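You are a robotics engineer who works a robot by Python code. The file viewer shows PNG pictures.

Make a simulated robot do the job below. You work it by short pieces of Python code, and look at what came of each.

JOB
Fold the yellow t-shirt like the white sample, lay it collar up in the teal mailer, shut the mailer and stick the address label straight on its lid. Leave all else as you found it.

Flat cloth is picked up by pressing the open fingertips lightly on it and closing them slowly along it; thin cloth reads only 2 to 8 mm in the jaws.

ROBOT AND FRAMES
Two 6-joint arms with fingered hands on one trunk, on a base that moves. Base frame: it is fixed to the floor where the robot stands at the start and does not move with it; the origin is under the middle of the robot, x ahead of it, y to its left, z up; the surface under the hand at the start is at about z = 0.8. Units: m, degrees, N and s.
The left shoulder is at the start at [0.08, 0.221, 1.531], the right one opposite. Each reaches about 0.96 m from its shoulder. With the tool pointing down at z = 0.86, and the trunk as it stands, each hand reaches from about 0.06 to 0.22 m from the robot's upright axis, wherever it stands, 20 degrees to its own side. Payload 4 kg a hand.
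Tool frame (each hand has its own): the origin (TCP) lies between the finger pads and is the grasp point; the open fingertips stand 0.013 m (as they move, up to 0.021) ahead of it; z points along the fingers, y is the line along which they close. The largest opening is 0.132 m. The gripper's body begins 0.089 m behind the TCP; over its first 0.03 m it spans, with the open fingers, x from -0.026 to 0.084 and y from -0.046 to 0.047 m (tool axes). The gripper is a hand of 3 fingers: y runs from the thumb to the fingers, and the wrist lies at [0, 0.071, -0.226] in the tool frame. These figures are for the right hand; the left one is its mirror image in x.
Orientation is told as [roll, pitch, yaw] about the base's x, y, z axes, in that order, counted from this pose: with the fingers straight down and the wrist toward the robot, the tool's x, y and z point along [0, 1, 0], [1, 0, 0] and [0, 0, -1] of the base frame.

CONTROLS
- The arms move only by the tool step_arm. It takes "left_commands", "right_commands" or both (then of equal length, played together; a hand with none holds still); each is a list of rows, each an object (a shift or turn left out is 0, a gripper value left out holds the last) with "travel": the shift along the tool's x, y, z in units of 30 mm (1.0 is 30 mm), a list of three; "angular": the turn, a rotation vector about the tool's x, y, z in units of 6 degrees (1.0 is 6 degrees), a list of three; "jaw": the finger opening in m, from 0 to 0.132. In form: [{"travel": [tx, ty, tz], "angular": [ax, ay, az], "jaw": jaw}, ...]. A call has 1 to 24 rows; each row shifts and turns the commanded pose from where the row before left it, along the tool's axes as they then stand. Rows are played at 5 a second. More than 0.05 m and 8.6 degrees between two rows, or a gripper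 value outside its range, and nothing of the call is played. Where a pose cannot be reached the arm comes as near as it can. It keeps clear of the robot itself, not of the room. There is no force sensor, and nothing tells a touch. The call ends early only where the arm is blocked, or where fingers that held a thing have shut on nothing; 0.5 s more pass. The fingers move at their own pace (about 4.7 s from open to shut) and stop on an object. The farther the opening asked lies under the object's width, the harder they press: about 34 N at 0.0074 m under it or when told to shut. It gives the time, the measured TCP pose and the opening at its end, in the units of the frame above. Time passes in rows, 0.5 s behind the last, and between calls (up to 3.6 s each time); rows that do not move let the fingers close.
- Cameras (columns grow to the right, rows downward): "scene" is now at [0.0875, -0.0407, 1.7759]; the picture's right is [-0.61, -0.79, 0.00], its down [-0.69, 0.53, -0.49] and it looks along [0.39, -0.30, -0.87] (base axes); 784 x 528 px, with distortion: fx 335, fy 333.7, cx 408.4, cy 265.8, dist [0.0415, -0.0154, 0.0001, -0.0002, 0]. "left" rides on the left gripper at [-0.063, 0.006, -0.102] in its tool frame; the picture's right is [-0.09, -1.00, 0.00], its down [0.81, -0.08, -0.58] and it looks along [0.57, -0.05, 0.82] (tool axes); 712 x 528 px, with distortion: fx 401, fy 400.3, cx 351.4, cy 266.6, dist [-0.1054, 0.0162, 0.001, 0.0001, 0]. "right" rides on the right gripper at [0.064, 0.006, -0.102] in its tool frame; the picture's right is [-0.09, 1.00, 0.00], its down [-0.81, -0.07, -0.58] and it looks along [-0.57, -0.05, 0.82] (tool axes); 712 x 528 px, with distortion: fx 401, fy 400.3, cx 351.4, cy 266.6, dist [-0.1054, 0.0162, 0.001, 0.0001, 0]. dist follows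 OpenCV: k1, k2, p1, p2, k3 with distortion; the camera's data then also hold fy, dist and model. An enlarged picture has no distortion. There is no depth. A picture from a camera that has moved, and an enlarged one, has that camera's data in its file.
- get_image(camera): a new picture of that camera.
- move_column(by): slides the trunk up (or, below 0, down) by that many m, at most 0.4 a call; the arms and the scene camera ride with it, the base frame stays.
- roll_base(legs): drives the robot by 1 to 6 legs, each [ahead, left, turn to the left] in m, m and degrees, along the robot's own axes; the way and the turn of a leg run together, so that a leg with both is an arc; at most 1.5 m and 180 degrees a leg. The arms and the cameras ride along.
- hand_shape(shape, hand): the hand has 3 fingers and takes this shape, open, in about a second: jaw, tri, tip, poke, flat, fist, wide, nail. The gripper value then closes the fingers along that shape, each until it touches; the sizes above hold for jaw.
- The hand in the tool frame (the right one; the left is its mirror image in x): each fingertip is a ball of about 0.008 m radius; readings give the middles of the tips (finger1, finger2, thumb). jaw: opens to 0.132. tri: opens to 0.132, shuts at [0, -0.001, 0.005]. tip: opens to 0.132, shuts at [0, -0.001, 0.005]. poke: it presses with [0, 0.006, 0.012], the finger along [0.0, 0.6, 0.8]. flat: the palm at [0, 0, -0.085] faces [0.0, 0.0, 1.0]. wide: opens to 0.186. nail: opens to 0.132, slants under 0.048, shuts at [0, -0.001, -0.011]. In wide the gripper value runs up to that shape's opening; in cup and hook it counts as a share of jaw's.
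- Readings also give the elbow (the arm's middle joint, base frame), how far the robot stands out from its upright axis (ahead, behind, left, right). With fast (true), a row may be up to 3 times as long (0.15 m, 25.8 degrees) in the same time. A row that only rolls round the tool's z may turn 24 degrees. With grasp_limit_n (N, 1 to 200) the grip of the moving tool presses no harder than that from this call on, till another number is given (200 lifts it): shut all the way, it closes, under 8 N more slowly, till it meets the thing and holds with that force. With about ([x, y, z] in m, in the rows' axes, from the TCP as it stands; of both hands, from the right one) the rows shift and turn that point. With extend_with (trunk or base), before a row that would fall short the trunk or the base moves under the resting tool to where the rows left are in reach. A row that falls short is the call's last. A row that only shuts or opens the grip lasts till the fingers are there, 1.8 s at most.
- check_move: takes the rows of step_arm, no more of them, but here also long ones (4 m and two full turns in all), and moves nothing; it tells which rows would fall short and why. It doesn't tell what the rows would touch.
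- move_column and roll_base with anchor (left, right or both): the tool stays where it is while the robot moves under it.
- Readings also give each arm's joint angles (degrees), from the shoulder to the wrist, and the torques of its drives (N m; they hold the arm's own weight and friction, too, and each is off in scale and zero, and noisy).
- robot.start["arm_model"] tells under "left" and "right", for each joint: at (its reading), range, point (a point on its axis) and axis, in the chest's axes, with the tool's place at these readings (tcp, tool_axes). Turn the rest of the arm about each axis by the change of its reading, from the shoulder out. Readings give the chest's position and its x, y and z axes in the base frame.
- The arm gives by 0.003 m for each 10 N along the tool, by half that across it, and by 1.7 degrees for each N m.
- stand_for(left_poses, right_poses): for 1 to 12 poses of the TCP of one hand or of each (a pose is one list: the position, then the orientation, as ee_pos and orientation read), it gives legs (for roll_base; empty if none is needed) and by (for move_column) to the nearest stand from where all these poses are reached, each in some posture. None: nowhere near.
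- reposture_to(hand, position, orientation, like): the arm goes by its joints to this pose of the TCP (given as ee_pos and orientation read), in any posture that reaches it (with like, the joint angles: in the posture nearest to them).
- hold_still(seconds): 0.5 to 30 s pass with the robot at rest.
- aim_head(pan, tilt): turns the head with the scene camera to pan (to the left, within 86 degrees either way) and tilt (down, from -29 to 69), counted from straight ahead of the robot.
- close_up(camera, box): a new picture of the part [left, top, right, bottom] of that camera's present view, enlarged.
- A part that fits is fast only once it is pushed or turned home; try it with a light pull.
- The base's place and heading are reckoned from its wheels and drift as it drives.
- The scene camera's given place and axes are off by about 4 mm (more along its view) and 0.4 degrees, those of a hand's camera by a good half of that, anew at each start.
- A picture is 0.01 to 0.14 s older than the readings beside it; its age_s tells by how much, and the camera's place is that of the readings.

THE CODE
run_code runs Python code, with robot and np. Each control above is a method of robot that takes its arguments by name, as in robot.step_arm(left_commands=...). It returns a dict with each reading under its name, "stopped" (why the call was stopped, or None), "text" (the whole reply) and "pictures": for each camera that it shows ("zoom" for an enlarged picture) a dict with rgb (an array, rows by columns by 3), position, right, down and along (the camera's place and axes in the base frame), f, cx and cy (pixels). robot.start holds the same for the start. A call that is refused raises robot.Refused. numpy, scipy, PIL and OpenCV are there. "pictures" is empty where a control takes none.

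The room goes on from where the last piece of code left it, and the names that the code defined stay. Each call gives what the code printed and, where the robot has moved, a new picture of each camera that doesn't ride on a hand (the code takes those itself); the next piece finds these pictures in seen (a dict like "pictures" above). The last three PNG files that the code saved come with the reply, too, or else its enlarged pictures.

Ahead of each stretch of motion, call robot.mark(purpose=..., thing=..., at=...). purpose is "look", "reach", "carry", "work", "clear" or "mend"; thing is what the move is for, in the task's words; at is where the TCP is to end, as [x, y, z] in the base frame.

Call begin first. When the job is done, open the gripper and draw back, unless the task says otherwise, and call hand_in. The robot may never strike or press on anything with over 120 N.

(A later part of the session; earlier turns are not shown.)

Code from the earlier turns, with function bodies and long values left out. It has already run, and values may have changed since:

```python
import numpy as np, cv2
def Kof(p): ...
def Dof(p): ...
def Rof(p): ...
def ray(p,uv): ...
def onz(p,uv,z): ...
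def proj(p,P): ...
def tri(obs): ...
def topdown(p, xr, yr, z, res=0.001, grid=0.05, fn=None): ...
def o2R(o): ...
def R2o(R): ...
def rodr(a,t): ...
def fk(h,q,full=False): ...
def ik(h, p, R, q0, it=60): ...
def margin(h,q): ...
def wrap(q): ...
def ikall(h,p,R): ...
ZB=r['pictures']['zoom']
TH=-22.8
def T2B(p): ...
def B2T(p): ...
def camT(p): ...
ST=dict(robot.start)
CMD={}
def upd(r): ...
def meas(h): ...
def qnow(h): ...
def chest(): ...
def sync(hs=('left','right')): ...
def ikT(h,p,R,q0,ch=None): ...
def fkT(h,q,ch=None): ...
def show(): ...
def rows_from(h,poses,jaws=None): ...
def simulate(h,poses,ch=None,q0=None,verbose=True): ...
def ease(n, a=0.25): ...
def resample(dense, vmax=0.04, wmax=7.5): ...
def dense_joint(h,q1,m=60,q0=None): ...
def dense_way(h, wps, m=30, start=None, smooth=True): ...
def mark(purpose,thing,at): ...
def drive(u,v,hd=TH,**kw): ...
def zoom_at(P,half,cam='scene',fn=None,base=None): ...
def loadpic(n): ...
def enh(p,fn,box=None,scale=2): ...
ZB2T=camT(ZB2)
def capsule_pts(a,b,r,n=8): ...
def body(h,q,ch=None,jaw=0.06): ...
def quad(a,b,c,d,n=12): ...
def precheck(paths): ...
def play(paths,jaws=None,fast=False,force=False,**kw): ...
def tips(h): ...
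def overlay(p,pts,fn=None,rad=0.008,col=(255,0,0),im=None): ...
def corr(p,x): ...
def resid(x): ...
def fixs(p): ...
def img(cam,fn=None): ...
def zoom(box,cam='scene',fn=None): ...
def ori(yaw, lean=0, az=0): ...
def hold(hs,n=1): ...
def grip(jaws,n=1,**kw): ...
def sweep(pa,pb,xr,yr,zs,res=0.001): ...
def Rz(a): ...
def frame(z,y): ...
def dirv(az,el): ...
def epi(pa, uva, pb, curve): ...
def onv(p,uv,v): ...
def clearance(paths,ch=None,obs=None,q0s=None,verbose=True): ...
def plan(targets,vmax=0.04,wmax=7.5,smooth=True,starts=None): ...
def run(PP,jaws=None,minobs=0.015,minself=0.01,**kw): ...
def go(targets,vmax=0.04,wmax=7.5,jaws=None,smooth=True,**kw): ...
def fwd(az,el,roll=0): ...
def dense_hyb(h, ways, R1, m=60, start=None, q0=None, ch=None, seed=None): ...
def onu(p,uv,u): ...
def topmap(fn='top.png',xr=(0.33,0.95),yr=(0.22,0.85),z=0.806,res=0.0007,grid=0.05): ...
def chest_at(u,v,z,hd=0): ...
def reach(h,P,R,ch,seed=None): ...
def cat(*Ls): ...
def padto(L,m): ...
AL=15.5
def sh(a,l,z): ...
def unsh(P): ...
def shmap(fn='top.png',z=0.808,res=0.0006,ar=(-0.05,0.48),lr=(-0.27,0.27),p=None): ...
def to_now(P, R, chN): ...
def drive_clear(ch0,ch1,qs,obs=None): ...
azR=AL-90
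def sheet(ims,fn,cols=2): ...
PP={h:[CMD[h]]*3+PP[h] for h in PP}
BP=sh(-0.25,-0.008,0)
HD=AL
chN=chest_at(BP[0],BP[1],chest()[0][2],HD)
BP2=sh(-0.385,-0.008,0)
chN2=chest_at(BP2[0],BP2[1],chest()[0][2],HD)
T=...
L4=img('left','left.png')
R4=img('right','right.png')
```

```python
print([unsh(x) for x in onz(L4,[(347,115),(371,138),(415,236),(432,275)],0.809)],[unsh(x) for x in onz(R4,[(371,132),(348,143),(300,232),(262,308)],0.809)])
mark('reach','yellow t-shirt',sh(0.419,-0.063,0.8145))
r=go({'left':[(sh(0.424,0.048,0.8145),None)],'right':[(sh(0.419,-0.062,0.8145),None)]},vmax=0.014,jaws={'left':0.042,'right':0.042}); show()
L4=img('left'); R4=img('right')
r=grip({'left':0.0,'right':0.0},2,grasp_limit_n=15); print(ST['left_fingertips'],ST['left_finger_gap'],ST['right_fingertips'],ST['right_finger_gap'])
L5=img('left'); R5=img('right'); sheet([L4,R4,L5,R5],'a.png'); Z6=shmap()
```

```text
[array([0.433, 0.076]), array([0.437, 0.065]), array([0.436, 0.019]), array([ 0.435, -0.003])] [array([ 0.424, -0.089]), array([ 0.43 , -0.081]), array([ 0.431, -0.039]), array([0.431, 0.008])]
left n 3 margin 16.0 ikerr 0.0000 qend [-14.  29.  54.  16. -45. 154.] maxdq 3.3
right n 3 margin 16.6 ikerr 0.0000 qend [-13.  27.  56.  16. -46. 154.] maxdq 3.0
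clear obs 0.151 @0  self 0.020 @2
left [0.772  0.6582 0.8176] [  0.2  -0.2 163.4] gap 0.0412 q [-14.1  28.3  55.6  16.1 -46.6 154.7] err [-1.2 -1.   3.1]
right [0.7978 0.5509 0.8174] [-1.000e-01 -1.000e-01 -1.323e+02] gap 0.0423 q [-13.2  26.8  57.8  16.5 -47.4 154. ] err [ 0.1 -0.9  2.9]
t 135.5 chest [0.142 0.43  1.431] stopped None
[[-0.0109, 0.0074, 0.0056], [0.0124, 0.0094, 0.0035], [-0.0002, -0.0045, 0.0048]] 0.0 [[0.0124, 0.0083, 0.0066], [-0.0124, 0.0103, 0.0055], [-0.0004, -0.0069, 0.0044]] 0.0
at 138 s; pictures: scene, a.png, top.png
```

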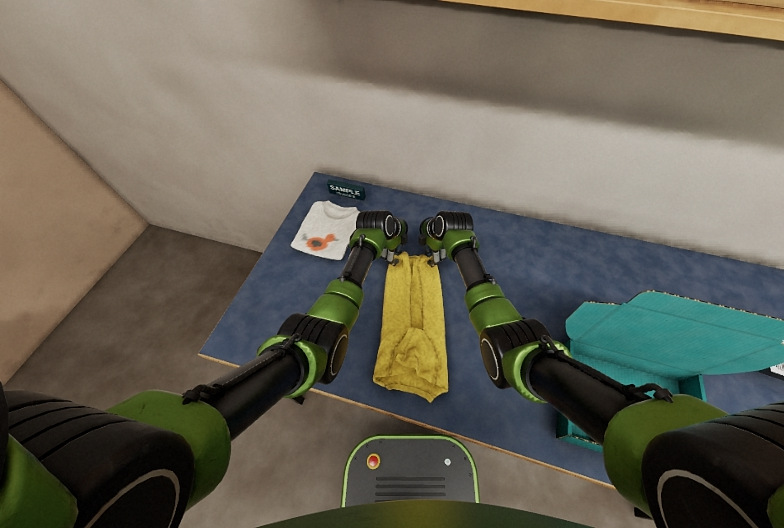

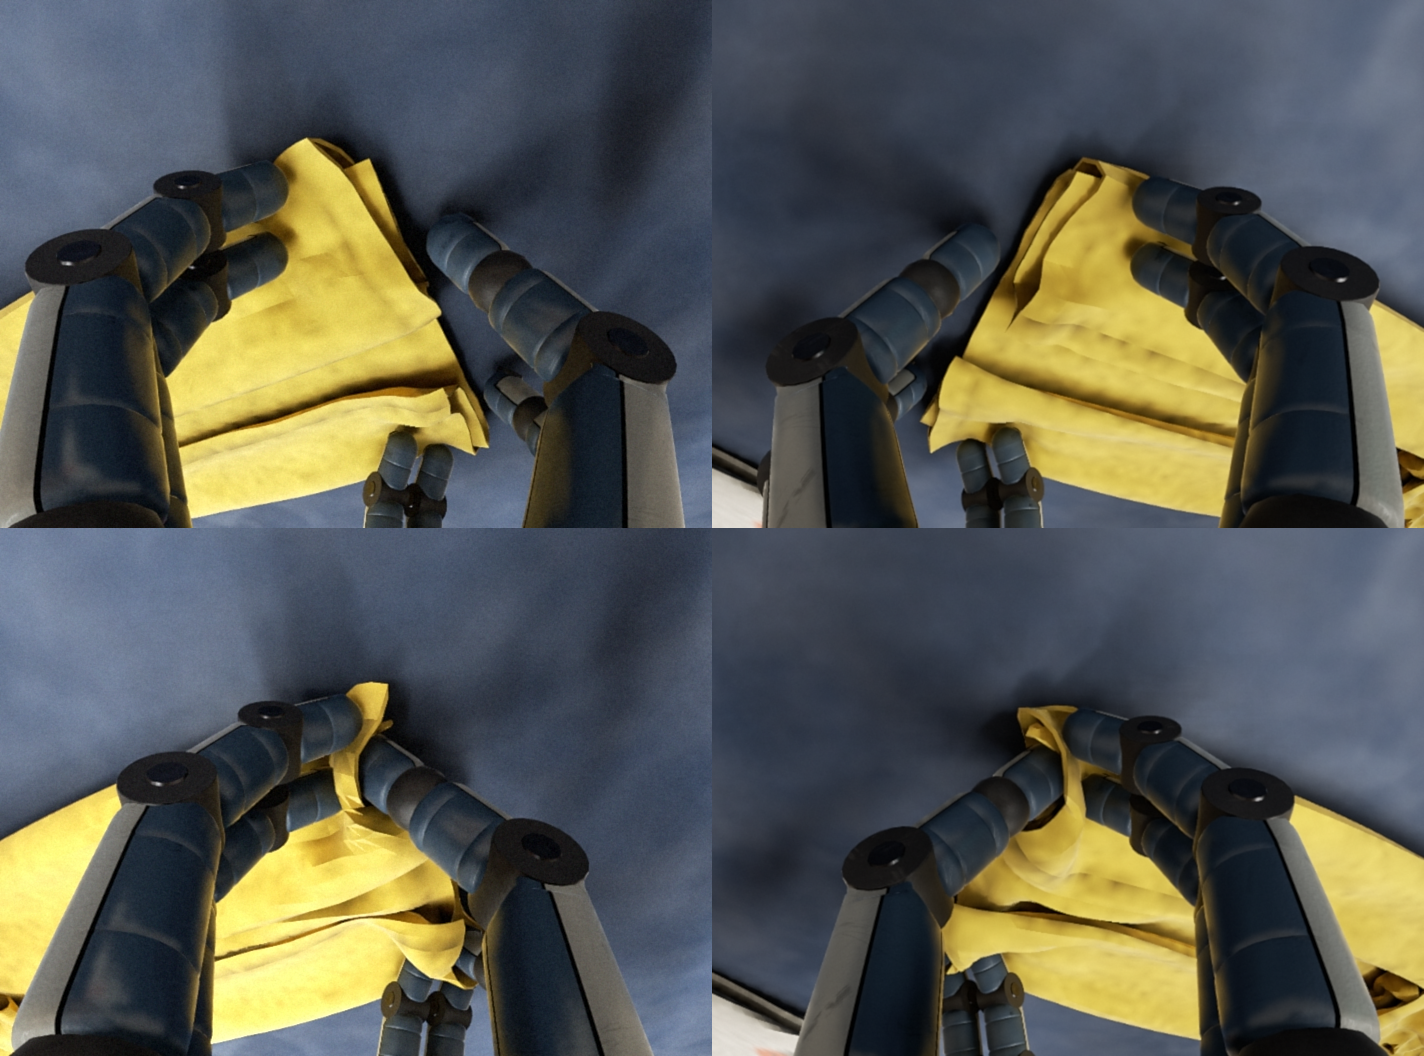

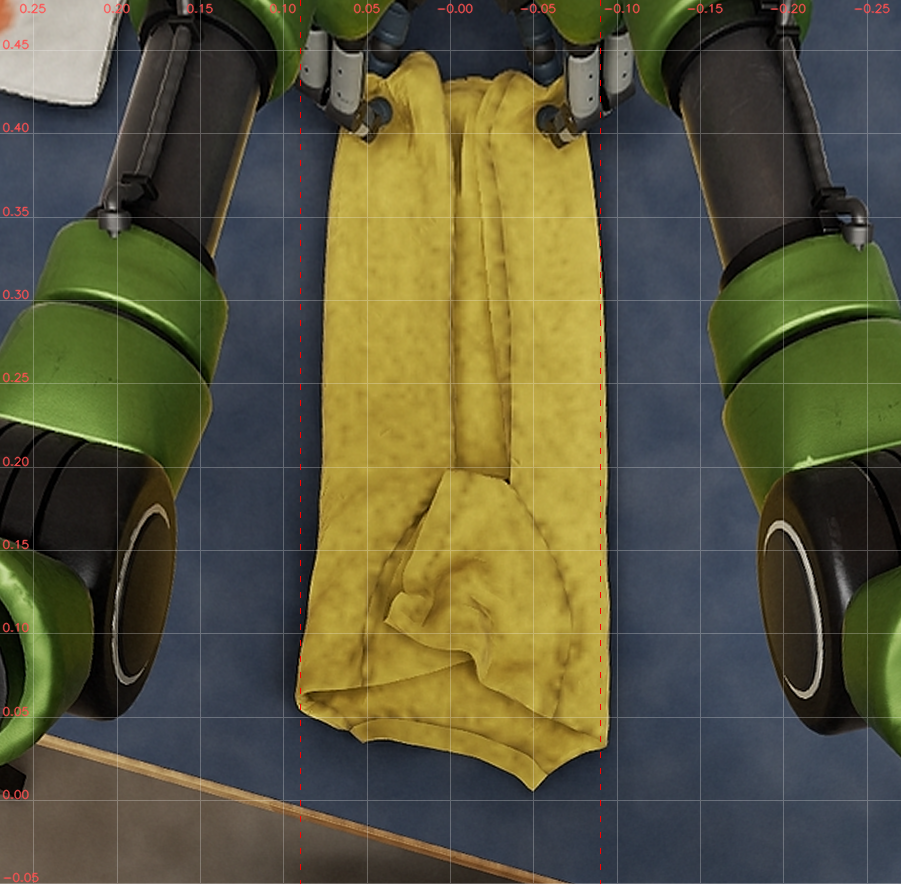

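```python
mark('work','yellow t-shirt',sh(0.31,-0.068,0.94))
T={'left':[(sh(0.405,0.053,0.855),ori(AL+147)),(sh(0.315,0.056,0.94),ori(AL+143,4,AL))],'right':[(sh(0.40,-0.067,0.855),ori(AL-147)),(sh(0.305,-0.068,0.94),ori(AL-143,4,AL))]}
r=go(T,vmax=0.025); show()
L5=img('left'); R5=img('right'); Zs=zoom_at(sh(0.22,0,0.85),0.2); sheet([L5,R5,Zs],'a.png')
```

```text
left n 9 margin 13.5 ikerr 0.0000 qend [-16.   9. 103.  13. -71. 159.] maxdq 7.3
right n 9 margin 13.6 ikerr 0.0000 qend [-16.   8. 105.  13. -71. 158.] maxdq 7.1
clear obs 0.151 @1  self 0.022 @0
left [0.6658 0.6372 0.9399] [ -2.4   3.3 158.3] gap 0.0 q [-16.3   8.8 103.7  13.2 -71.  158.6] err [-0.2 -0.6 -0.1]
right [0.6898 0.5149 0.9404] [   2.3    3.2 -127.6] gap 0.0 q [-15.7   7.2 105.8  13.3 -71.6 158.7] err [ 0.3 -0.7  0.4]
t 140.6 chest [0.142 0.43  1.431] stopped None
at 141 s; pictures: scene, a.png
```

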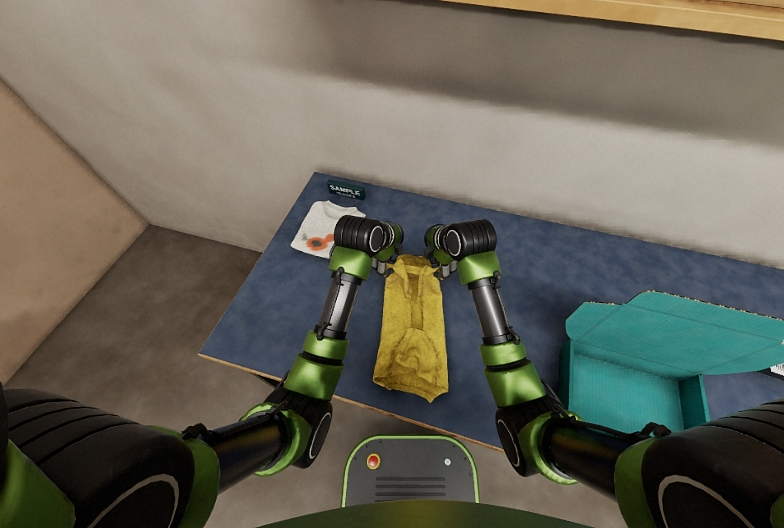

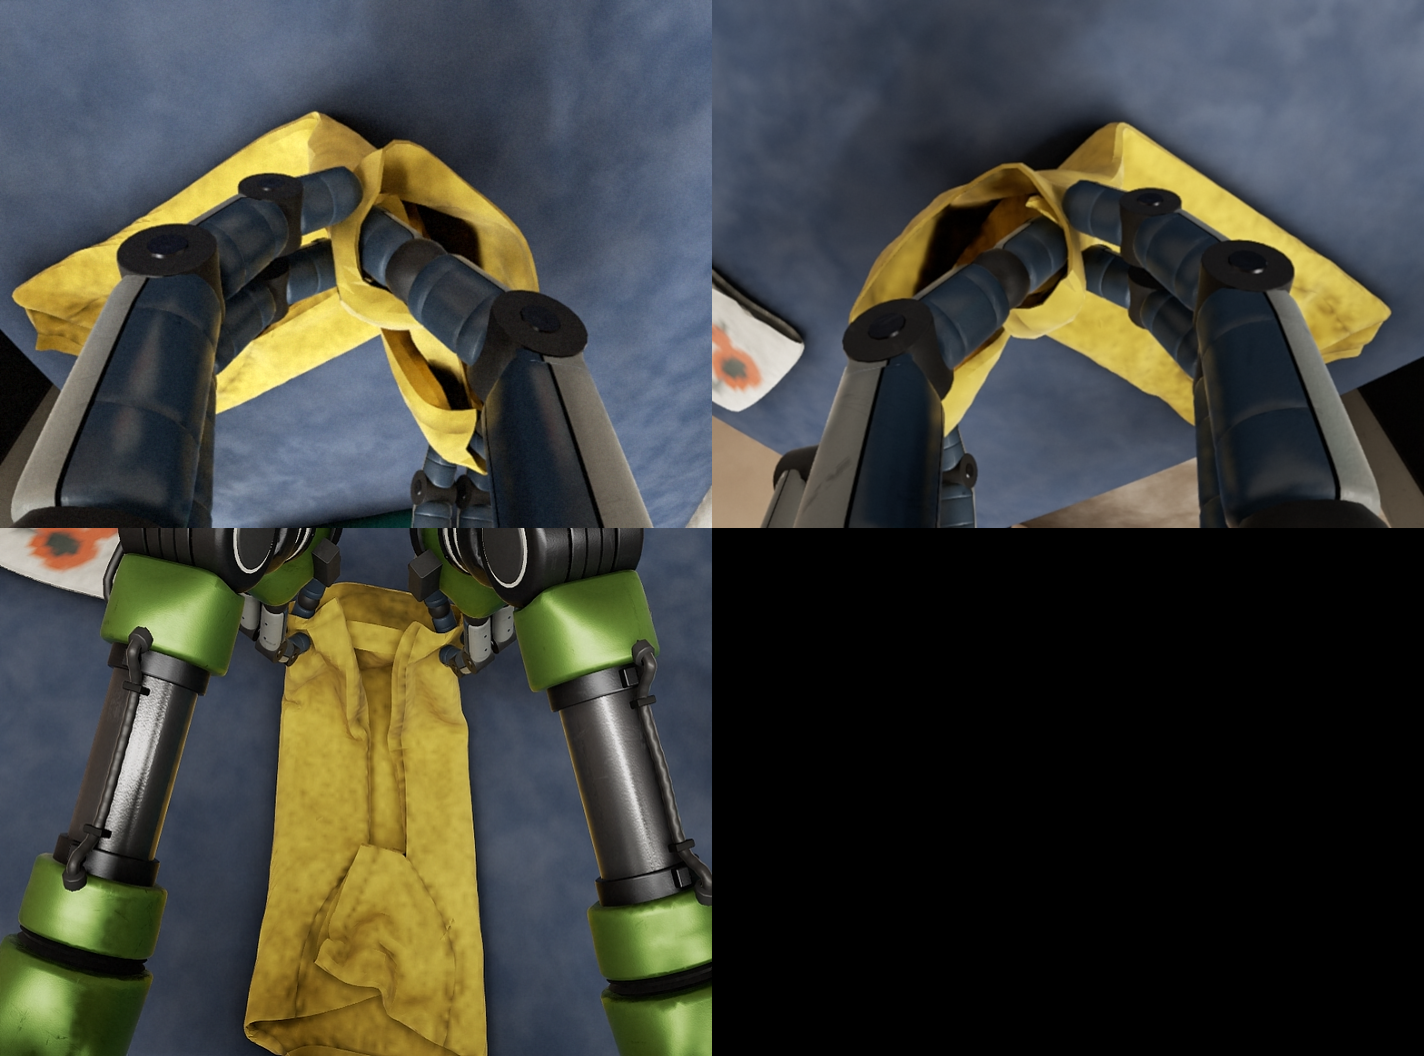

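```python
mark('work','yellow t-shirt',sh(0.056,-0.072,0.836))
BP2=sh(-0.378,-0.008,0)
r=drive(BP2[0],BP2[1],TH+AL); print(unsh(CMD['left'][0]),unsh(CMD['right'][0]))
T={'left':[(sh(0.125,0.06,0.89),ori(AL+140,14,AL)),(sh(0.074,0.061,0.838),ori(AL+137,26,AL))],'right':[(sh(0.11,-0.068,0.89),ori(AL-140,14,AL)),(sh(0.056,-0.068,0.838),ori(AL-137,26,AL))]}
r=go(T,vmax=0.022); show()
L5=img('left'); R5=img('right'); sheet([L5,R5],'a.png'); Z6=shmap(ar=(-0.05,0.35),lr=(-0.2,0.2),res=0.0005)
```

```text
base [0.0169 0.3896 0.    ] -7.2 None
[0.188 0.047] [ 0.178 -0.078]
left n 9 margin 14.2 ikerr 0.0000 qend [-24. -20. 109.  11. -28. 147.] maxdq 7.1
right n 9 margin 13.8 ikerr 0.0000 qend [-29. -22. 110.   2. -27. 158.] maxdq 7.2
clear obs 0.199 @0  self 0.035 @0
left [0.4324 0.578  0.8379] [-18.4  18.7 149.3] gap 0.0 q [-24.1 -20.5 108.7  11.4 -27.6 146.9] err [-0.  -0.2 -0.1]
right [0.4484 0.4489 0.8388] [  18.4   18.6 -118.4] gap 0.0 q [-29.4 -21.9 109.9   1.5 -26.9 158.3] err [-1.2 -0.2  0.8]
t 146.2 chest [0.019 0.389 1.431] stopped None
at 146 s; pictures: scene, a.png, top.png
```

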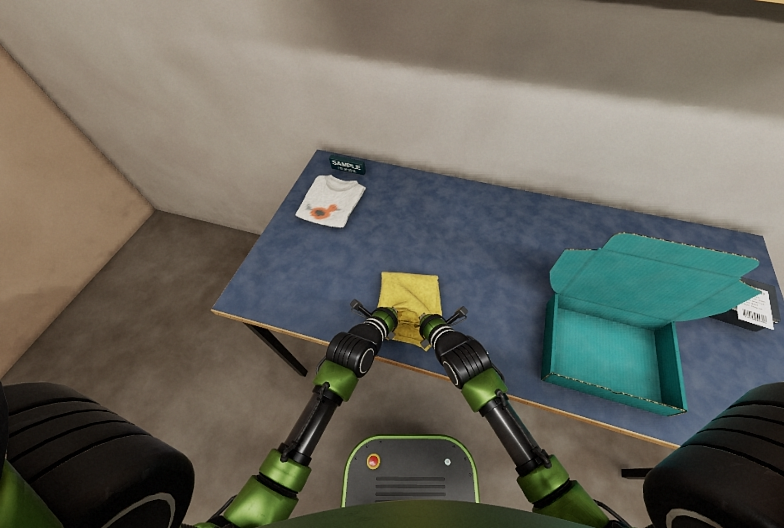

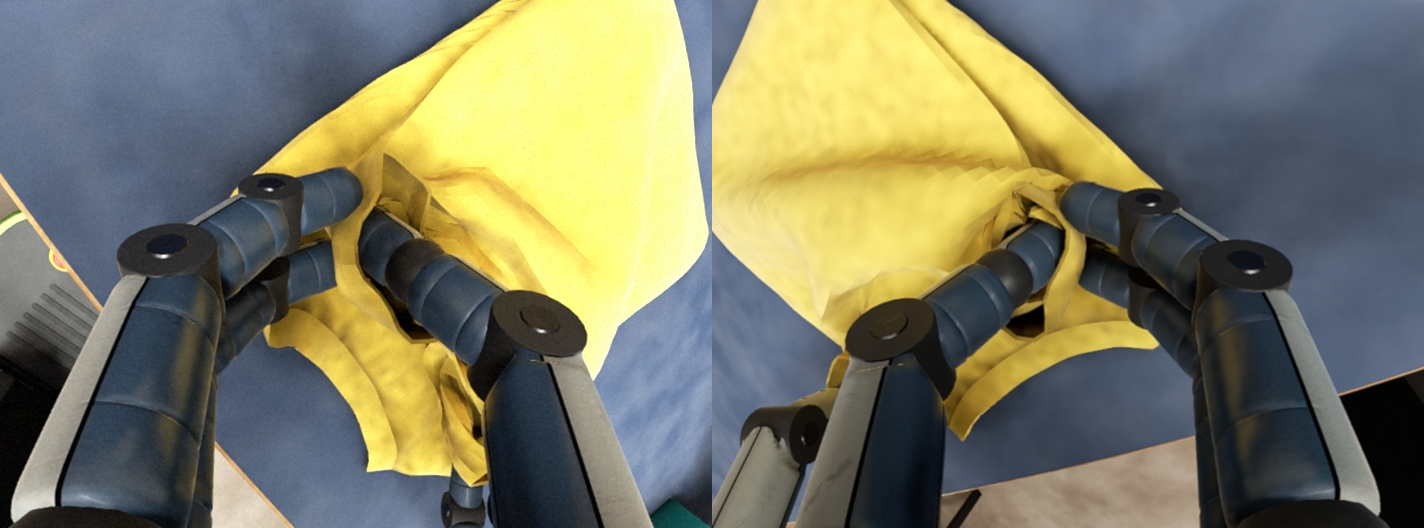

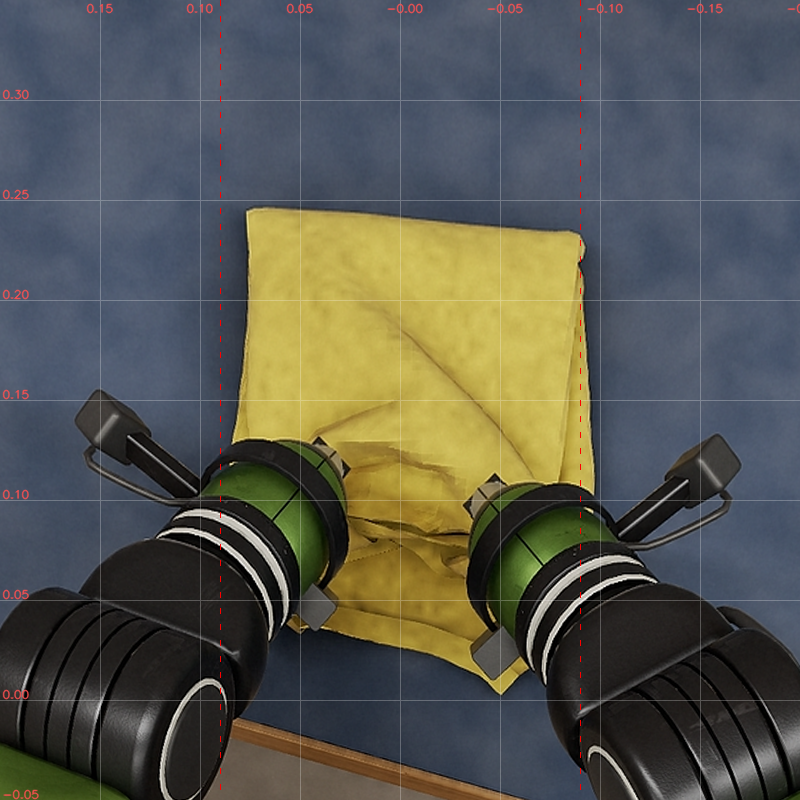

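```python
T={'left':[(sh(0.060,0.064,0.832),ori(AL+137,24,AL))],'right':[(sh(0.041,-0.071,0.832),ori(AL-137,24,AL))]}
P1=plan(T,vmax=0.012)
T2={'left':[(sh(0.028,0.064,0.830),ori(AL+137,16,AL)),(sh(0.022,0.064,0.872),ori(AL+140,4,AL))],'right':[(sh(0.010,-0.071,0.830),ori(AL-137,16,AL)),(sh(0.008,-0.071,0.872),ori(AL-140,4,AL))]}
P2=plan(T2,vmax=0.016,starts={h:P1[h][-1] for h in P1})
PP={h:P1[h]+[P1[h][-1]]*3+P2[h] for h in P1}
J=[0.0]*len(P1['left'])+[0.016]*(3+len(P2['left']))
mark('work','yellow t-shirt',sh(0.041,-0.071,0.832))
r=run(PP,jaws={'left':J,'right':J}); show()
L5=img('left'); R5=img('right'); sheet([L5,R5],'a.png'); Z6=shmap(ar=(-0.05,0.35),lr=(-0.2,0.2),res=0.0005)
```

```text
left n 11 margin 13.1 ikerr 0.0000 qend [-22. -17. 119.  12. -60. 159.] maxdq 8.2
right n 11 margin 8.7 ikerr 0.0000 qend [-26. -18. 119.   9. -59. 163.] maxdq 8.3
clear obs 0.208 @1  self 0.043 @0
left [0.3812 0.5674 0.8722] [ -2.5   3.1 155.6] gap 0.0159 q [-21.9 -17.5 119.1  11.9 -59.9 159.3] err [-0.3  0.2  0.2]
right [0.4033 0.434  0.8716] [   2.5    3.2 -124.6] gap 0.0171 q [-26.6 -18.4 119.7   8.5 -58.8 164.1] err [-0.8  0.6 -0.4]
t 150.2 chest [0.019 0.389 1.431] stopped None
at 150 s; pictures: scene, a.png, top.png
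```

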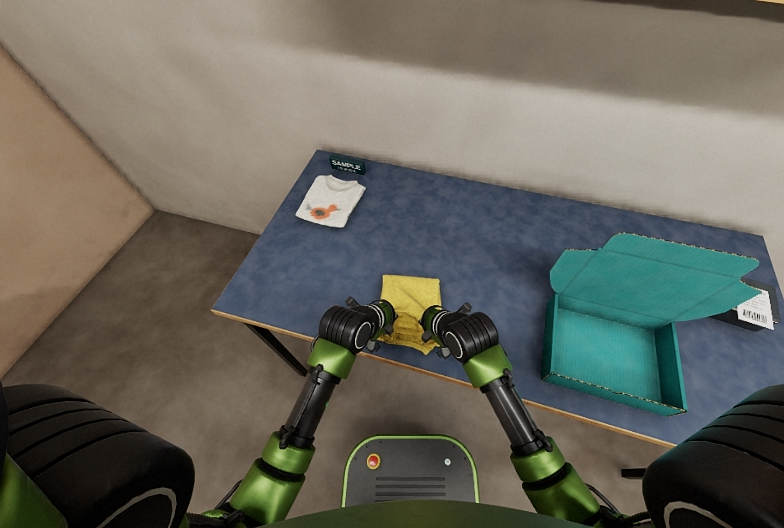

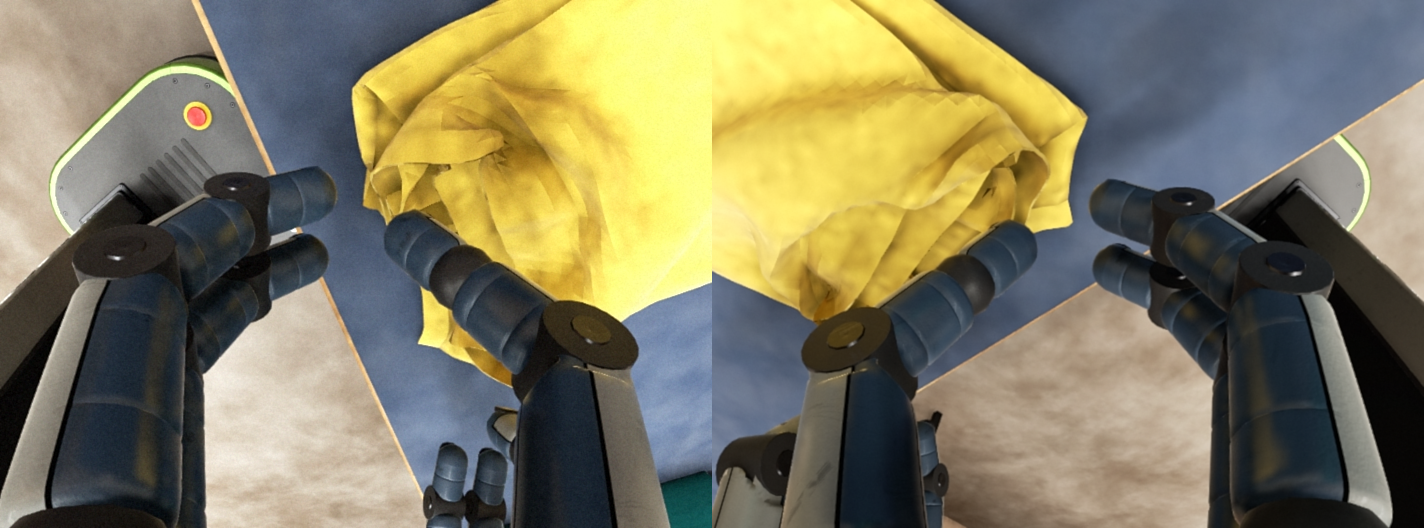

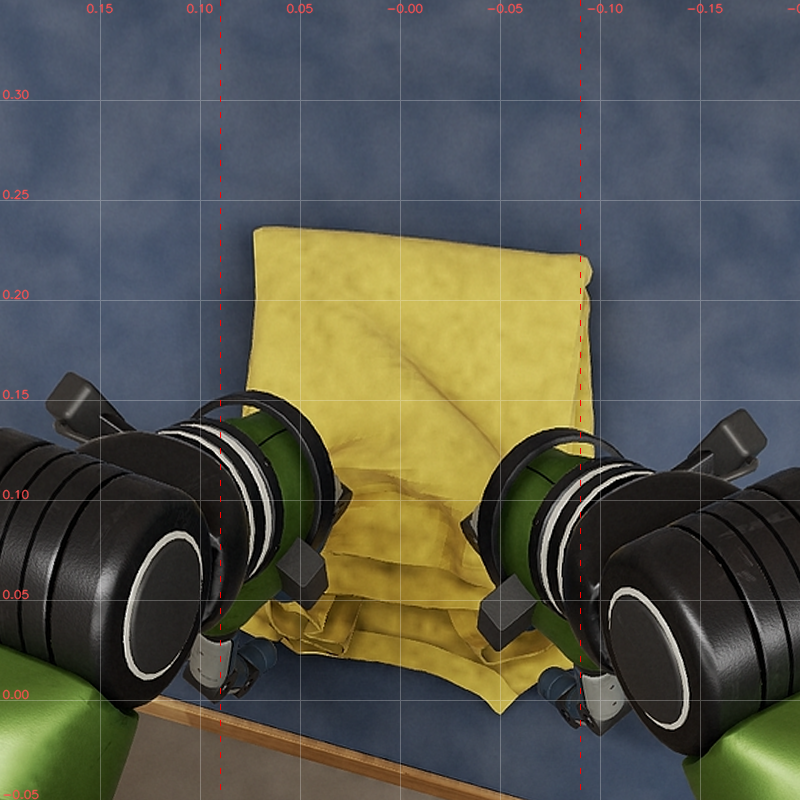

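```python
ZLs=zoom([330,20,700,294],'left','b.png'); ZRs=zoom([20,30,400,312],'right','c.png'); Zs=zoom_at(sh(0.08,-0.005,0.82),0.085,fn='a.png')
```

```text
at 150 s; pictures: b.png, c.png, a.png
```

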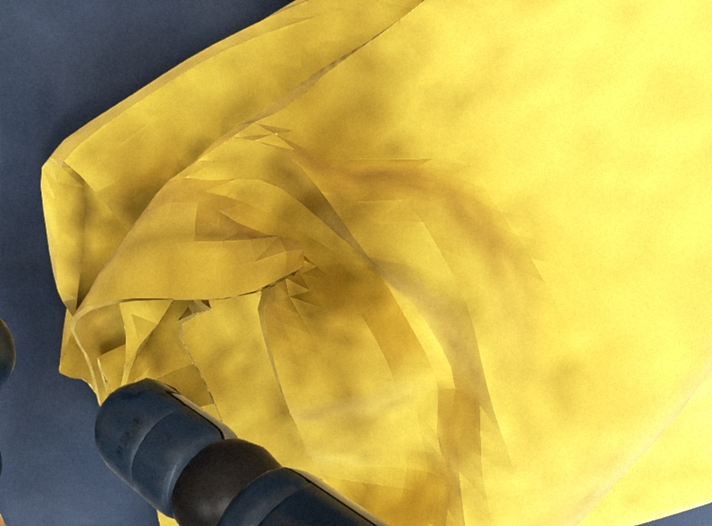

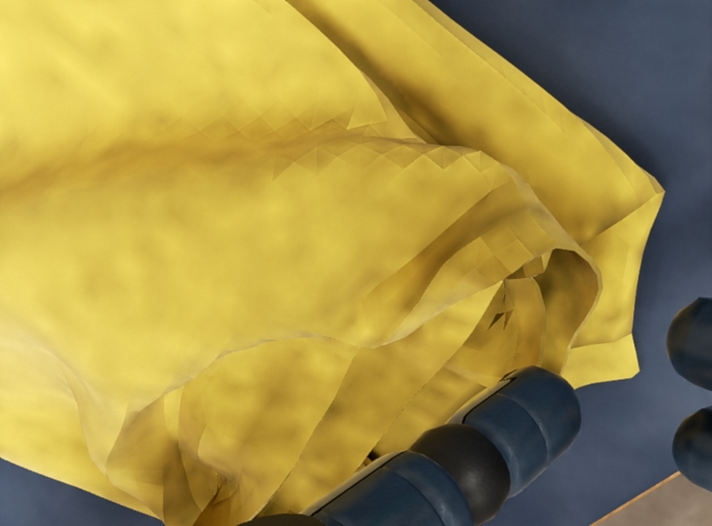

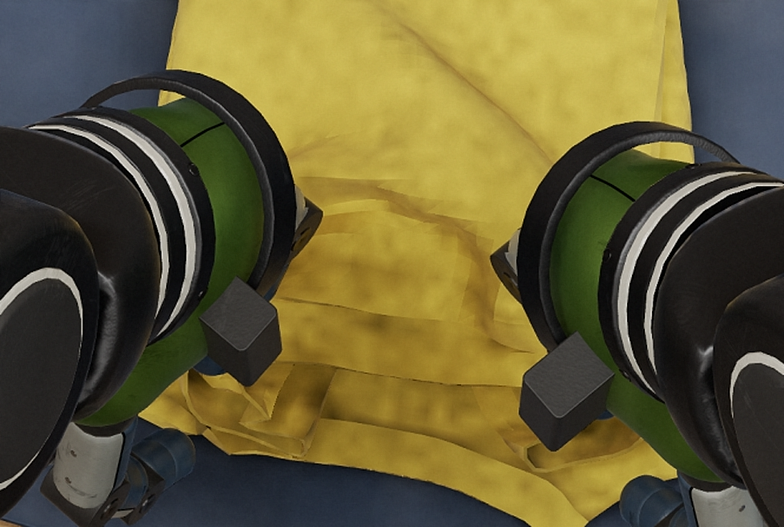

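```python
ZM2=zoom([530,280,700,420],fn='a.png'); ZM3=zoom([535,220,784,340],fn='b.png')
```

```text
at 150 s; pictures: a.png, b.png
```

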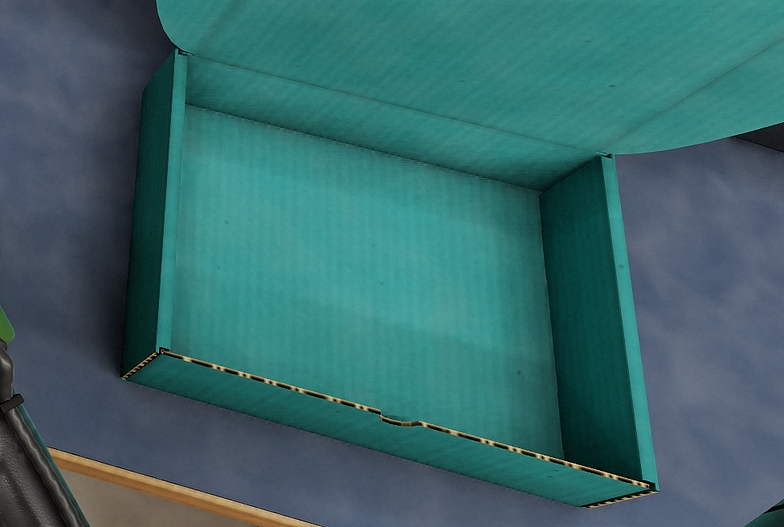

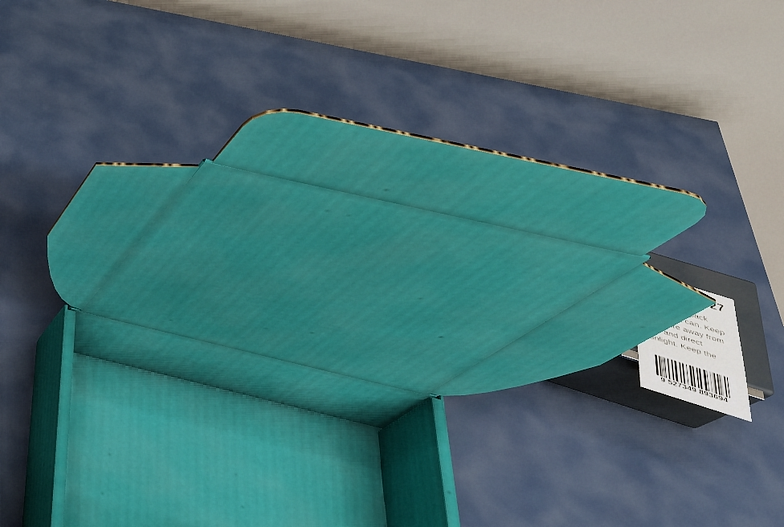

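```python
ZT=0.8025
b1=onz(ZM2,(122,377),ZT); b2=onz(ZM2,(585,506),ZT); b3=onz(ZM2,(142,93),ZT); print('bottom',b1,b2,b3)
for z in (0.86,0.864,0.868):
    print(z,np.round(onz(ZM2,[(158,351),(657,490),(177,49),(613,155),(171,349),(643,478),(189,55),(602,156)],z)[:,:2],4).tolist())
print('floor',np.round(onz(ZM2,[(186,104),(540,192),(562,458)],0.8055),4))
ZBc=fixs(camT(ZB)); ZB2c=fixs(ZB2T)
for nm,a,b in (('wingL',(56,302),(96,164)),('wingL2',(109,390),(48,234)),('lidL',(149,251),(205,160)),('lidR',(631,150),(649,256)),('wingR',(731,159),(714,300)),('hingeL',(226,441),(66,306)),('hingeR',(653,345),(443,397))):
    X,res=tri([(ZB2c,a),(ZM3,b)]); print(nm,np.round(X,3),res)
for nm,a,b in (('FLtop',(133,393),(158,351)),('FRtop',(709,248),(657,490)),('FLbot',(163,427),(122,377))):
    X,res=tri([(ZBc,a),(ZM2,b)]); print(nm,np.round(X,3),res)
```

```text
bottom [0.40327367 0.15745452 0.8025    ] [ 0.40100331 -0.12928699  0.8025    ] [0.61916036 0.15749144 0.8025    ]
0.86 [[0.4066, 0.154], [0.4031, -0.1352], [0.6281, 0.1527], [0.6244, -0.137], [0.4101, 0.1463], [0.408, -0.1281], [0.6255, 0.1443], [0.6216, -0.1297]]
0.864 [[0.4052, 0.1553], [0.4017, -0.1324], [0.6256, 0.154], [0.6219, -0.1343], [0.4086, 0.1476], [0.4066, -0.1254], [0.623, 0.1456], [0.6191, -0.127]]
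0.868 [[0.4038, 0.1566], [0.4003, -0.1297], [0.6231, 0.1553], [0.6194, -0.1315], [0.4072, 0.1489], [0.4052, -0.1227], [0.6205, 0.147], [0.6166, -0.1243]]
floor [[ 0.617   0.1263  0.8055]
 [ 0.614  -0.1205  0.8055]
 [ 0.4265 -0.1165  0.8055]]
wingL [0.62  0.203 1.057] [array([0.1, 0.1]), array([ 0. , -0.1])]
wingL2 [0.618 0.204 0.965] [array([-0.7, -1.9]), array([-0.2,  1.5])]
lidL [0.619 0.145 1.086] [array([0.1, 0.3]), array([ 0. , -0.3])]
lidR [ 0.62  -0.119  1.083] [array([0.6, 1.9]), array([ 0.3, -1.7])]
wingR [ 0.621 -0.178  1.054] [array([0.7, 2.4]), array([ 0.4, -2.2])]
hingeL [0.62  0.157 0.871] [array([-0.1, -0.2]), array([-0. ,  0.1])]
hingeR [ 0.618 -0.13   0.872] [array([0.5, 1.7]), array([ 0.2, -1.5])]
FLtop [0.402 0.158 0.871] [array([-0.5, -2.2]), array([-0.2,  1.7])]
FRtop [ 0.402 -0.132  0.865] [array([0.3, 1.2]), array([ 0. , -1.1])]
FLbot [0.403 0.157 0.802] [array([-0.3, -1.2]), array([-0.1,  1. ])]
at 150 s; pictures: none, as the robot has not moved
```

```python
MB=dict(u0=0.402,u1=0.622,v0=-0.130,v1=0.157,zt=0.868)
def grid3(a,b,c,step=0.012):
    a,b,c=map(np.array,(a,b,c));n=max(2,int(np.linalg.norm(b-a)/step)+1);m=max(2,int(np.linalg.norm(c-a)/step)+1)
    return np.array([a+(b-a)*s+(c-a)*t for s in np.linspace(0,1,n) for t in np.linspace(0,1,m)])
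def mailer_obs(lid=True):
    u0,u1,v0,v1,zt=[MB[k] for k in('u0','u1','v0','v1','zt')]
    P=[grid3([u0+0.002,v0,zt],[u0+0.002,v1,zt],[u0+0.002,v0,0.815]),grid3([u1-0.003,v0,zt],[u1-0.003,v1,zt],[u1-0.003,v0,0.815])]
    for v in(v0+0.006,v1-0.006): P.append(grid3([u0,v,zt],[u1,v,zt],[u0,v,0.815]))
    if lid: P+=[grid3([u1-0.003,v0-0.05,zt],[u1-0.003,v1+0.048,zt],[u1-0.003,v0-0.05,1.06],0.018),grid3([u1-0.003,v0+0.01,1.06],[u1-0.003,v1-0.01,1.06],[u1-0.003,v0+0.01,1.145],0.018)]
    return np.vstack(P)
SHELF=quad(np.array([0.78,-0.5,1.44]),np.array([0.78,1.1,1.44]),np.array([1.08,1.1,1.44]),np.array([1.08,-0.5,1.44]),12)
OBS=np.r_[mailer_obs(),SHELF]
def body(h,q,ch=None,jaw=0.06):
    c,C=ch or chest(); p,R,pts,axs=fk(h,q,True); p=C@p+c;R=C@R;pts=pts@C.T+c
    s=1 if h=='right' else -1
    S=capsule_pts(pts[2],pts[3],0.06,3)+capsule_pts(pts[3],pts[4],0.04,6)+[(pts[4],0.056)]+capsule_pts(pts[4],pts[5],0.04,3)+capsule_pts(pts[5],p+R@[0,0.005,-0.125],0.04,3)+[(p+R@[0,0,-0.10],0.03)]
    S+=[(p+R@[s*0.071,0.007,-0.114],0.02),(p+R@[s*0.055,0.02,-0.14],0.02),(p+R@[-s*0.04,0.01,-0.135],0.014)]
    o=0.044+jaw*0.22
    for x in(-0.012,0.012): S+=capsule_pts(p+R@[x,0.03,-0.085],p+R@[x,o,-0.03],0.011,4)+capsule_pts(p+R@[x,o,-0.03],p+R@[x,jaw/2+0.008,0.005],0.009,4)
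    S+=capsule_pts(p+R@[0,-0.03,-0.085],p+R@[0,-o,-0.03],0.011,4)+capsule_pts(p+R@[0,-o,-0.03],p+R@[0,-jaw/2-0.008,0.005],0.009,4)
    return np.array([x[0] for x in S]),np.array([x[1] for x in S])
from scipy.spatial import cKDTree
def dobs(B,tree): return (tree.query(B[0])[0]-B[1]).min()
def dself(A,B): return (np.linalg.norm(A[0][:,None]-B[0][None],axis=2)-A[1][:,None]-B[1][None]).min()
TR=cKDTree(OBS)
def ori2(yaw,lu,lv):
    return ori(yaw,np.hypot(lu,lv),np.degrees(np.arctan2(lv,lu)))
def bodyok(q): return q[1]+20+0.15*max(0,-q[0])   # >0: elbow clear of the trunk (empirical)
def score(x,verbose=False):
    bu,bv,hd,zc=x[:4];ch=chest_at(bu,bv,zc,hd);tot=[]
    for (v,z,jw),o in zip(((0.125,1.07,0),(0.125,0.99,0),(-0.035,0.85,0.016)),(x[4:10],x[4:10],x[10:16])):
        B={};
        for h,u,oo in(('left',0.569,o[:3]),('right',0.449,o[3:])):
            q,e=ikT(h,np.array([u,v,z]),ori2(*oo),np.array([-15,0,100,30,-70,120.]),ch)
            B[h]=body(h,q,ch,jw);m=margin(h,q)-1e4*max(0,e-1e-4);d=dobs(B[h],TR)
            tot+=[m/6,d/0.012,bodyok(q)/4]
            if verbose: print(h,np.round(q),'m %.0f obs %.3f'%(m,d))
        ds=dself(B['left'],B['right']);tot.append(ds/0.012)
        if verbose: print('  self %.3f'%ds)
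    tot=np.array(tot);pen=np.sum(np.maximum(0,1-tot)**2)
    pen+=((x[4]-60)/60)**2+((x[10]-60)/60)**2+((x[7]+225)/40)**2+((x[13]+225)/40)**2+sum((x[i]/60)**2 for i in(5,6,8,9,11,14))+((x[12]-15)/40)**2+((x[15]-15)/40)**2
    pen+=(max(0,bu-0.17)/0.01)**2+((zc-1.45)/0.2)**2
    return pen
from scipy.optimize import minimize
x0=np.array([0.12,0.38,-30,1.50, 70,22,0,-195,10,0, 70,22,5,-205,5,5.])
sc=np.array([0.03,0.05,10,0.03]+[10]*12)
res=minimize(lambda y:score(x0+y*sc),np.zeros(16),method='Powell',options=dict(maxfev=1500,xtol=0.05,ftol=0.01))
xb=x0+res.x*sc;print(res.fun,np.round(xb,2));score(xb,True)
```

```text
2.160622913023528 [ 1.7000e-01  5.4000e-01 -6.6750e+01  1.4500e+00  5.5280e+01  1.9620e+01
  4.7200e+00 -2.0053e+02  2.6480e+01 -4.1300e+00  5.4470e+01  2.0440e+01
  1.3150e+01 -2.0295e+02  7.9200e+00  1.7320e+01]
left [  -6.   16.  115.   13. -106.  129.] m 9 obs 0.019
right [-29.   4. 120.  22. -61. 166.] m 6 obs 0.136
  self 0.038
left [ -6.  10. 109.  13. -94. 126.] m 21 obs 0.012
right [-29.  -0. 111.  26. -49. 160.] m 12 obs 0.107
  self 0.038
left [-11.  45.  30.   9. -57. 126.] m 28 obs 0.012
right [-14.  39.  37.  42. -53. 138.] m 34 obs -0.000
  self 0.021
at 150 s; pictures: none, as the robot has not moved
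```

```python
print([unsh(x) for x in onz(ZLs,[(45,165),(60,372),(75,315)],0.807)],[unsh(x) for x in onz(ZRs,[(663,191),(638,374),(633,338)],0.807)])
RLp=ori(AL+143,6,AL-37);RRp=ori(AL-140,6,AL+40)
mark('reach','yellow t-shirt',sh(0.024,-0.066,0.816))
T={'left':[(sh(0.038,0.061,0.85),RLp),(sh(0.043,0.058,0.8175),RLp)],'right':[(sh(0.019,-0.069,0.85),RRp),(sh(0.023,-0.066,0.8175),RRp)]}
PP=plan(T,vmax=0.012); PP={h:[CMD[h]]*2+PP[h] for h in PP}
r=run(PP,jaws={'left':0.054,'right':0.056}); show()
L5=img('left'); R5=img('right'); sheet([L5,R5],'a.png')
```

```text
[array([0.046, 0.091]), array([0.02 , 0.046]), array([0.032, 0.057])] [array([ 0.017, -0.093]), array([-0.006, -0.05 ]), array([ 0.001, -0.058])]
left n 8 margin 13.1 ikerr 0.0000 qend [-20. -15. 107.  16. -49. 157.] maxdq 2.7
right n 8 margin 8.7 ikerr 0.0000 qend [-23. -17. 109.  17. -48. 157.] maxdq 2.8
clear obs 0.209 @7  self 0.050 @7
left [0.4033 0.5668 0.8194] [ -0.2   6.3 158.4] gap 0.0534 q [-19.9 -15.6 108.   16.2 -48.5 157. ] err [-0.1 -0.3  1.9]
right [0.4162 0.4421 0.8183] [   0.2    6.  -124.3] gap 0.0554 q [-23.4 -17.3 109.2  16.  -48.2 157.1] err [-1.  -0.1  0.8]
t 153.0 chest [0.018 0.389 1.431] stopped None
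at 153 s; pictures: scene, a.png
```

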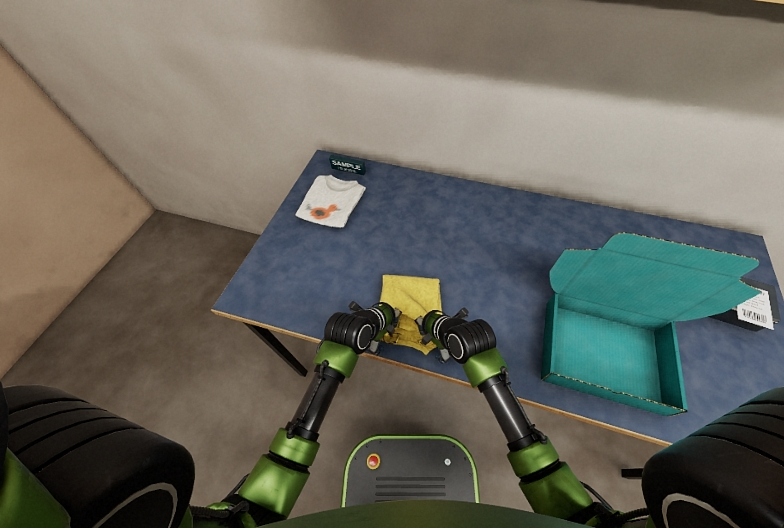

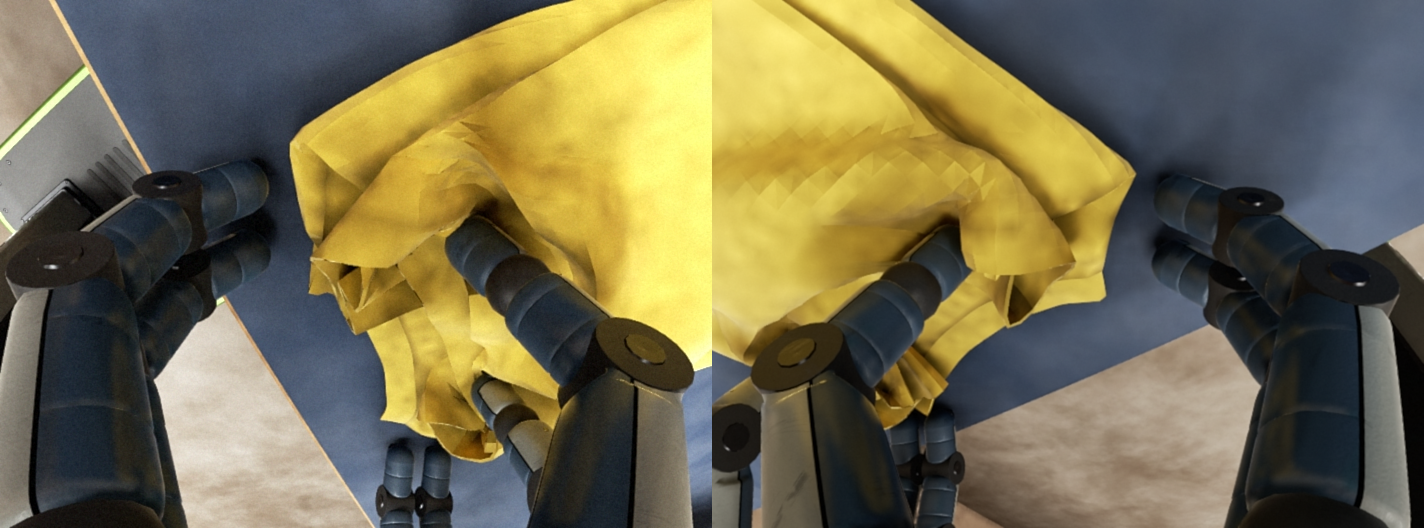

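```python
PP={h:[(CMD[h][0]+[0,0,-0.0035*min(1,(i+1)/8)],CMD[h][1]) for i in range(12)] for h in('left','right')}
r=play(PP,jaws={'left':0.0,'right':0.0},grasp_limit_n=18); show(); print(ST['left_fingertips'],ST['right_fingertips'])
L5=img('left'); R5=img('right'); sheet([L5,R5],'a.png'); Z6=shmap(ar=(-0.05,0.35),lr=(-0.2,0.2),res=0.0005)
```

```text
left [0.4041 0.5658 0.8174] [ -0.2   6.6 158.3] gap 0.0078 q [-19.9 -15.6 107.5  16.6 -47.8 156.7] err [ 0.8 -1.2  3.4]
right [0.4163 0.4431 0.8165] [   0.2    6.2 -124.3] gap 0.0067 q [-23.5 -17.2 108.8  16.2 -47.8 157.1] err [-0.9  1.   2.5]
t 158.7 chest [0.018 0.389 1.431] stopped None
[[-0.0122, -0.0014, 0.004], [0.0119, -0.0021, 0.0033], [-0.0002, -0.0201, 0.0021]] [[0.0117, -0.0001, 0.0039], [-0.0117, -0.0024, 0.0026], [0.0001, -0.0169, 0.0017]]
at 160 s; pictures: scene, a.png, top.png
```

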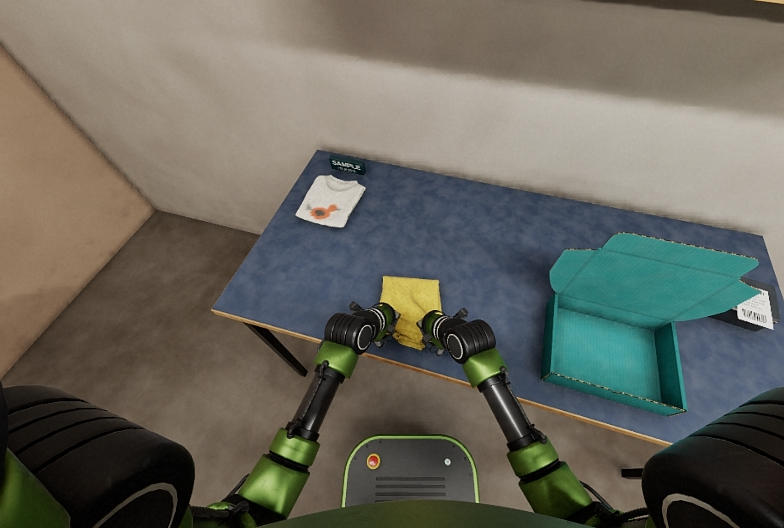

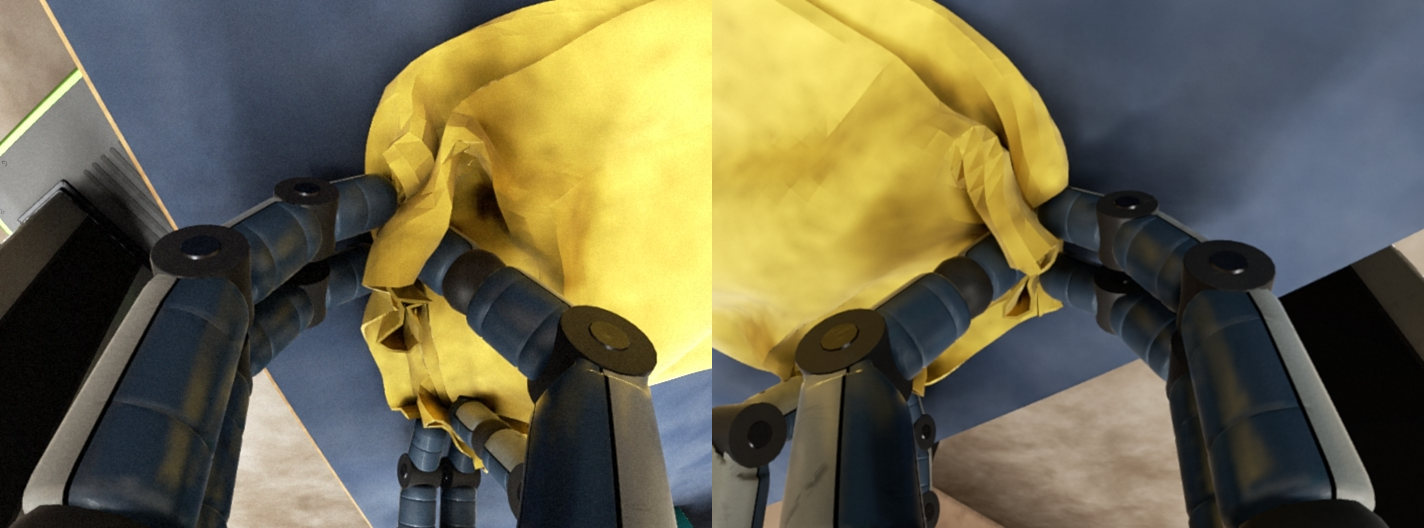

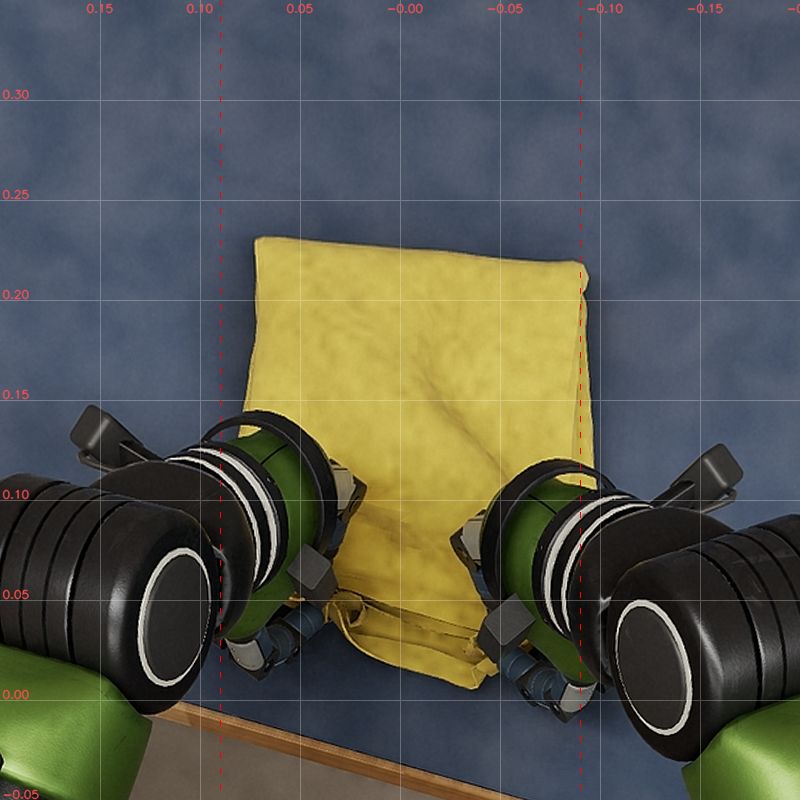

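```python
mark('carry','yellow t-shirt',sh(0.10,-0.073,0.92))
T={'left':[(sh(0.052,0.062,0.85),ori(AL+143,7,AL-30)),(sh(0.115,0.065,0.925),ori(AL+140,10,AL))],'right':[(sh(0.034,-0.070,0.85),ori(AL-140,7,AL+30)),(sh(0.10,-0.073,0.925),ori(AL-140,10,AL))]}
r=go(T,vmax=0.02); show()
L5=img('left'); R5=img('right'); Zs=zoom_at(sh(0.13,0,0.87),0.13); sheet([L5,R5,Zs],'a.png')
```

```text
left n 9 margin 15.1 ikerr 0.0000 qend [-17.  -5. 116.  14. -64. 154.] maxdq 2.3
right n 9 margin 14.3 ikerr 0.0000 qend [-20.  -7. 117.  11. -64. 157.] maxdq 2.3
clear obs 0.199 @8  self 0.056 @0
left [0.4713 0.5924 0.926 ] [ -6.3   7.8 155.2] gap 0.0072 q [-17.3  -6.  116.6  13.5 -64.2 154.5] err [ 0.4 -0.6  1. ]
right [0.4921 0.4572 0.9254] [   6.4    7.6 -123.8] gap 0.0055 q [-20.8  -7.3 117.9  11.1 -63.8 157.4] err [-1.2  1.2  0.4]
t 162.1 chest [0.02  0.389 1.431] stopped None
at 162 s; pictures: scene, a.png
```

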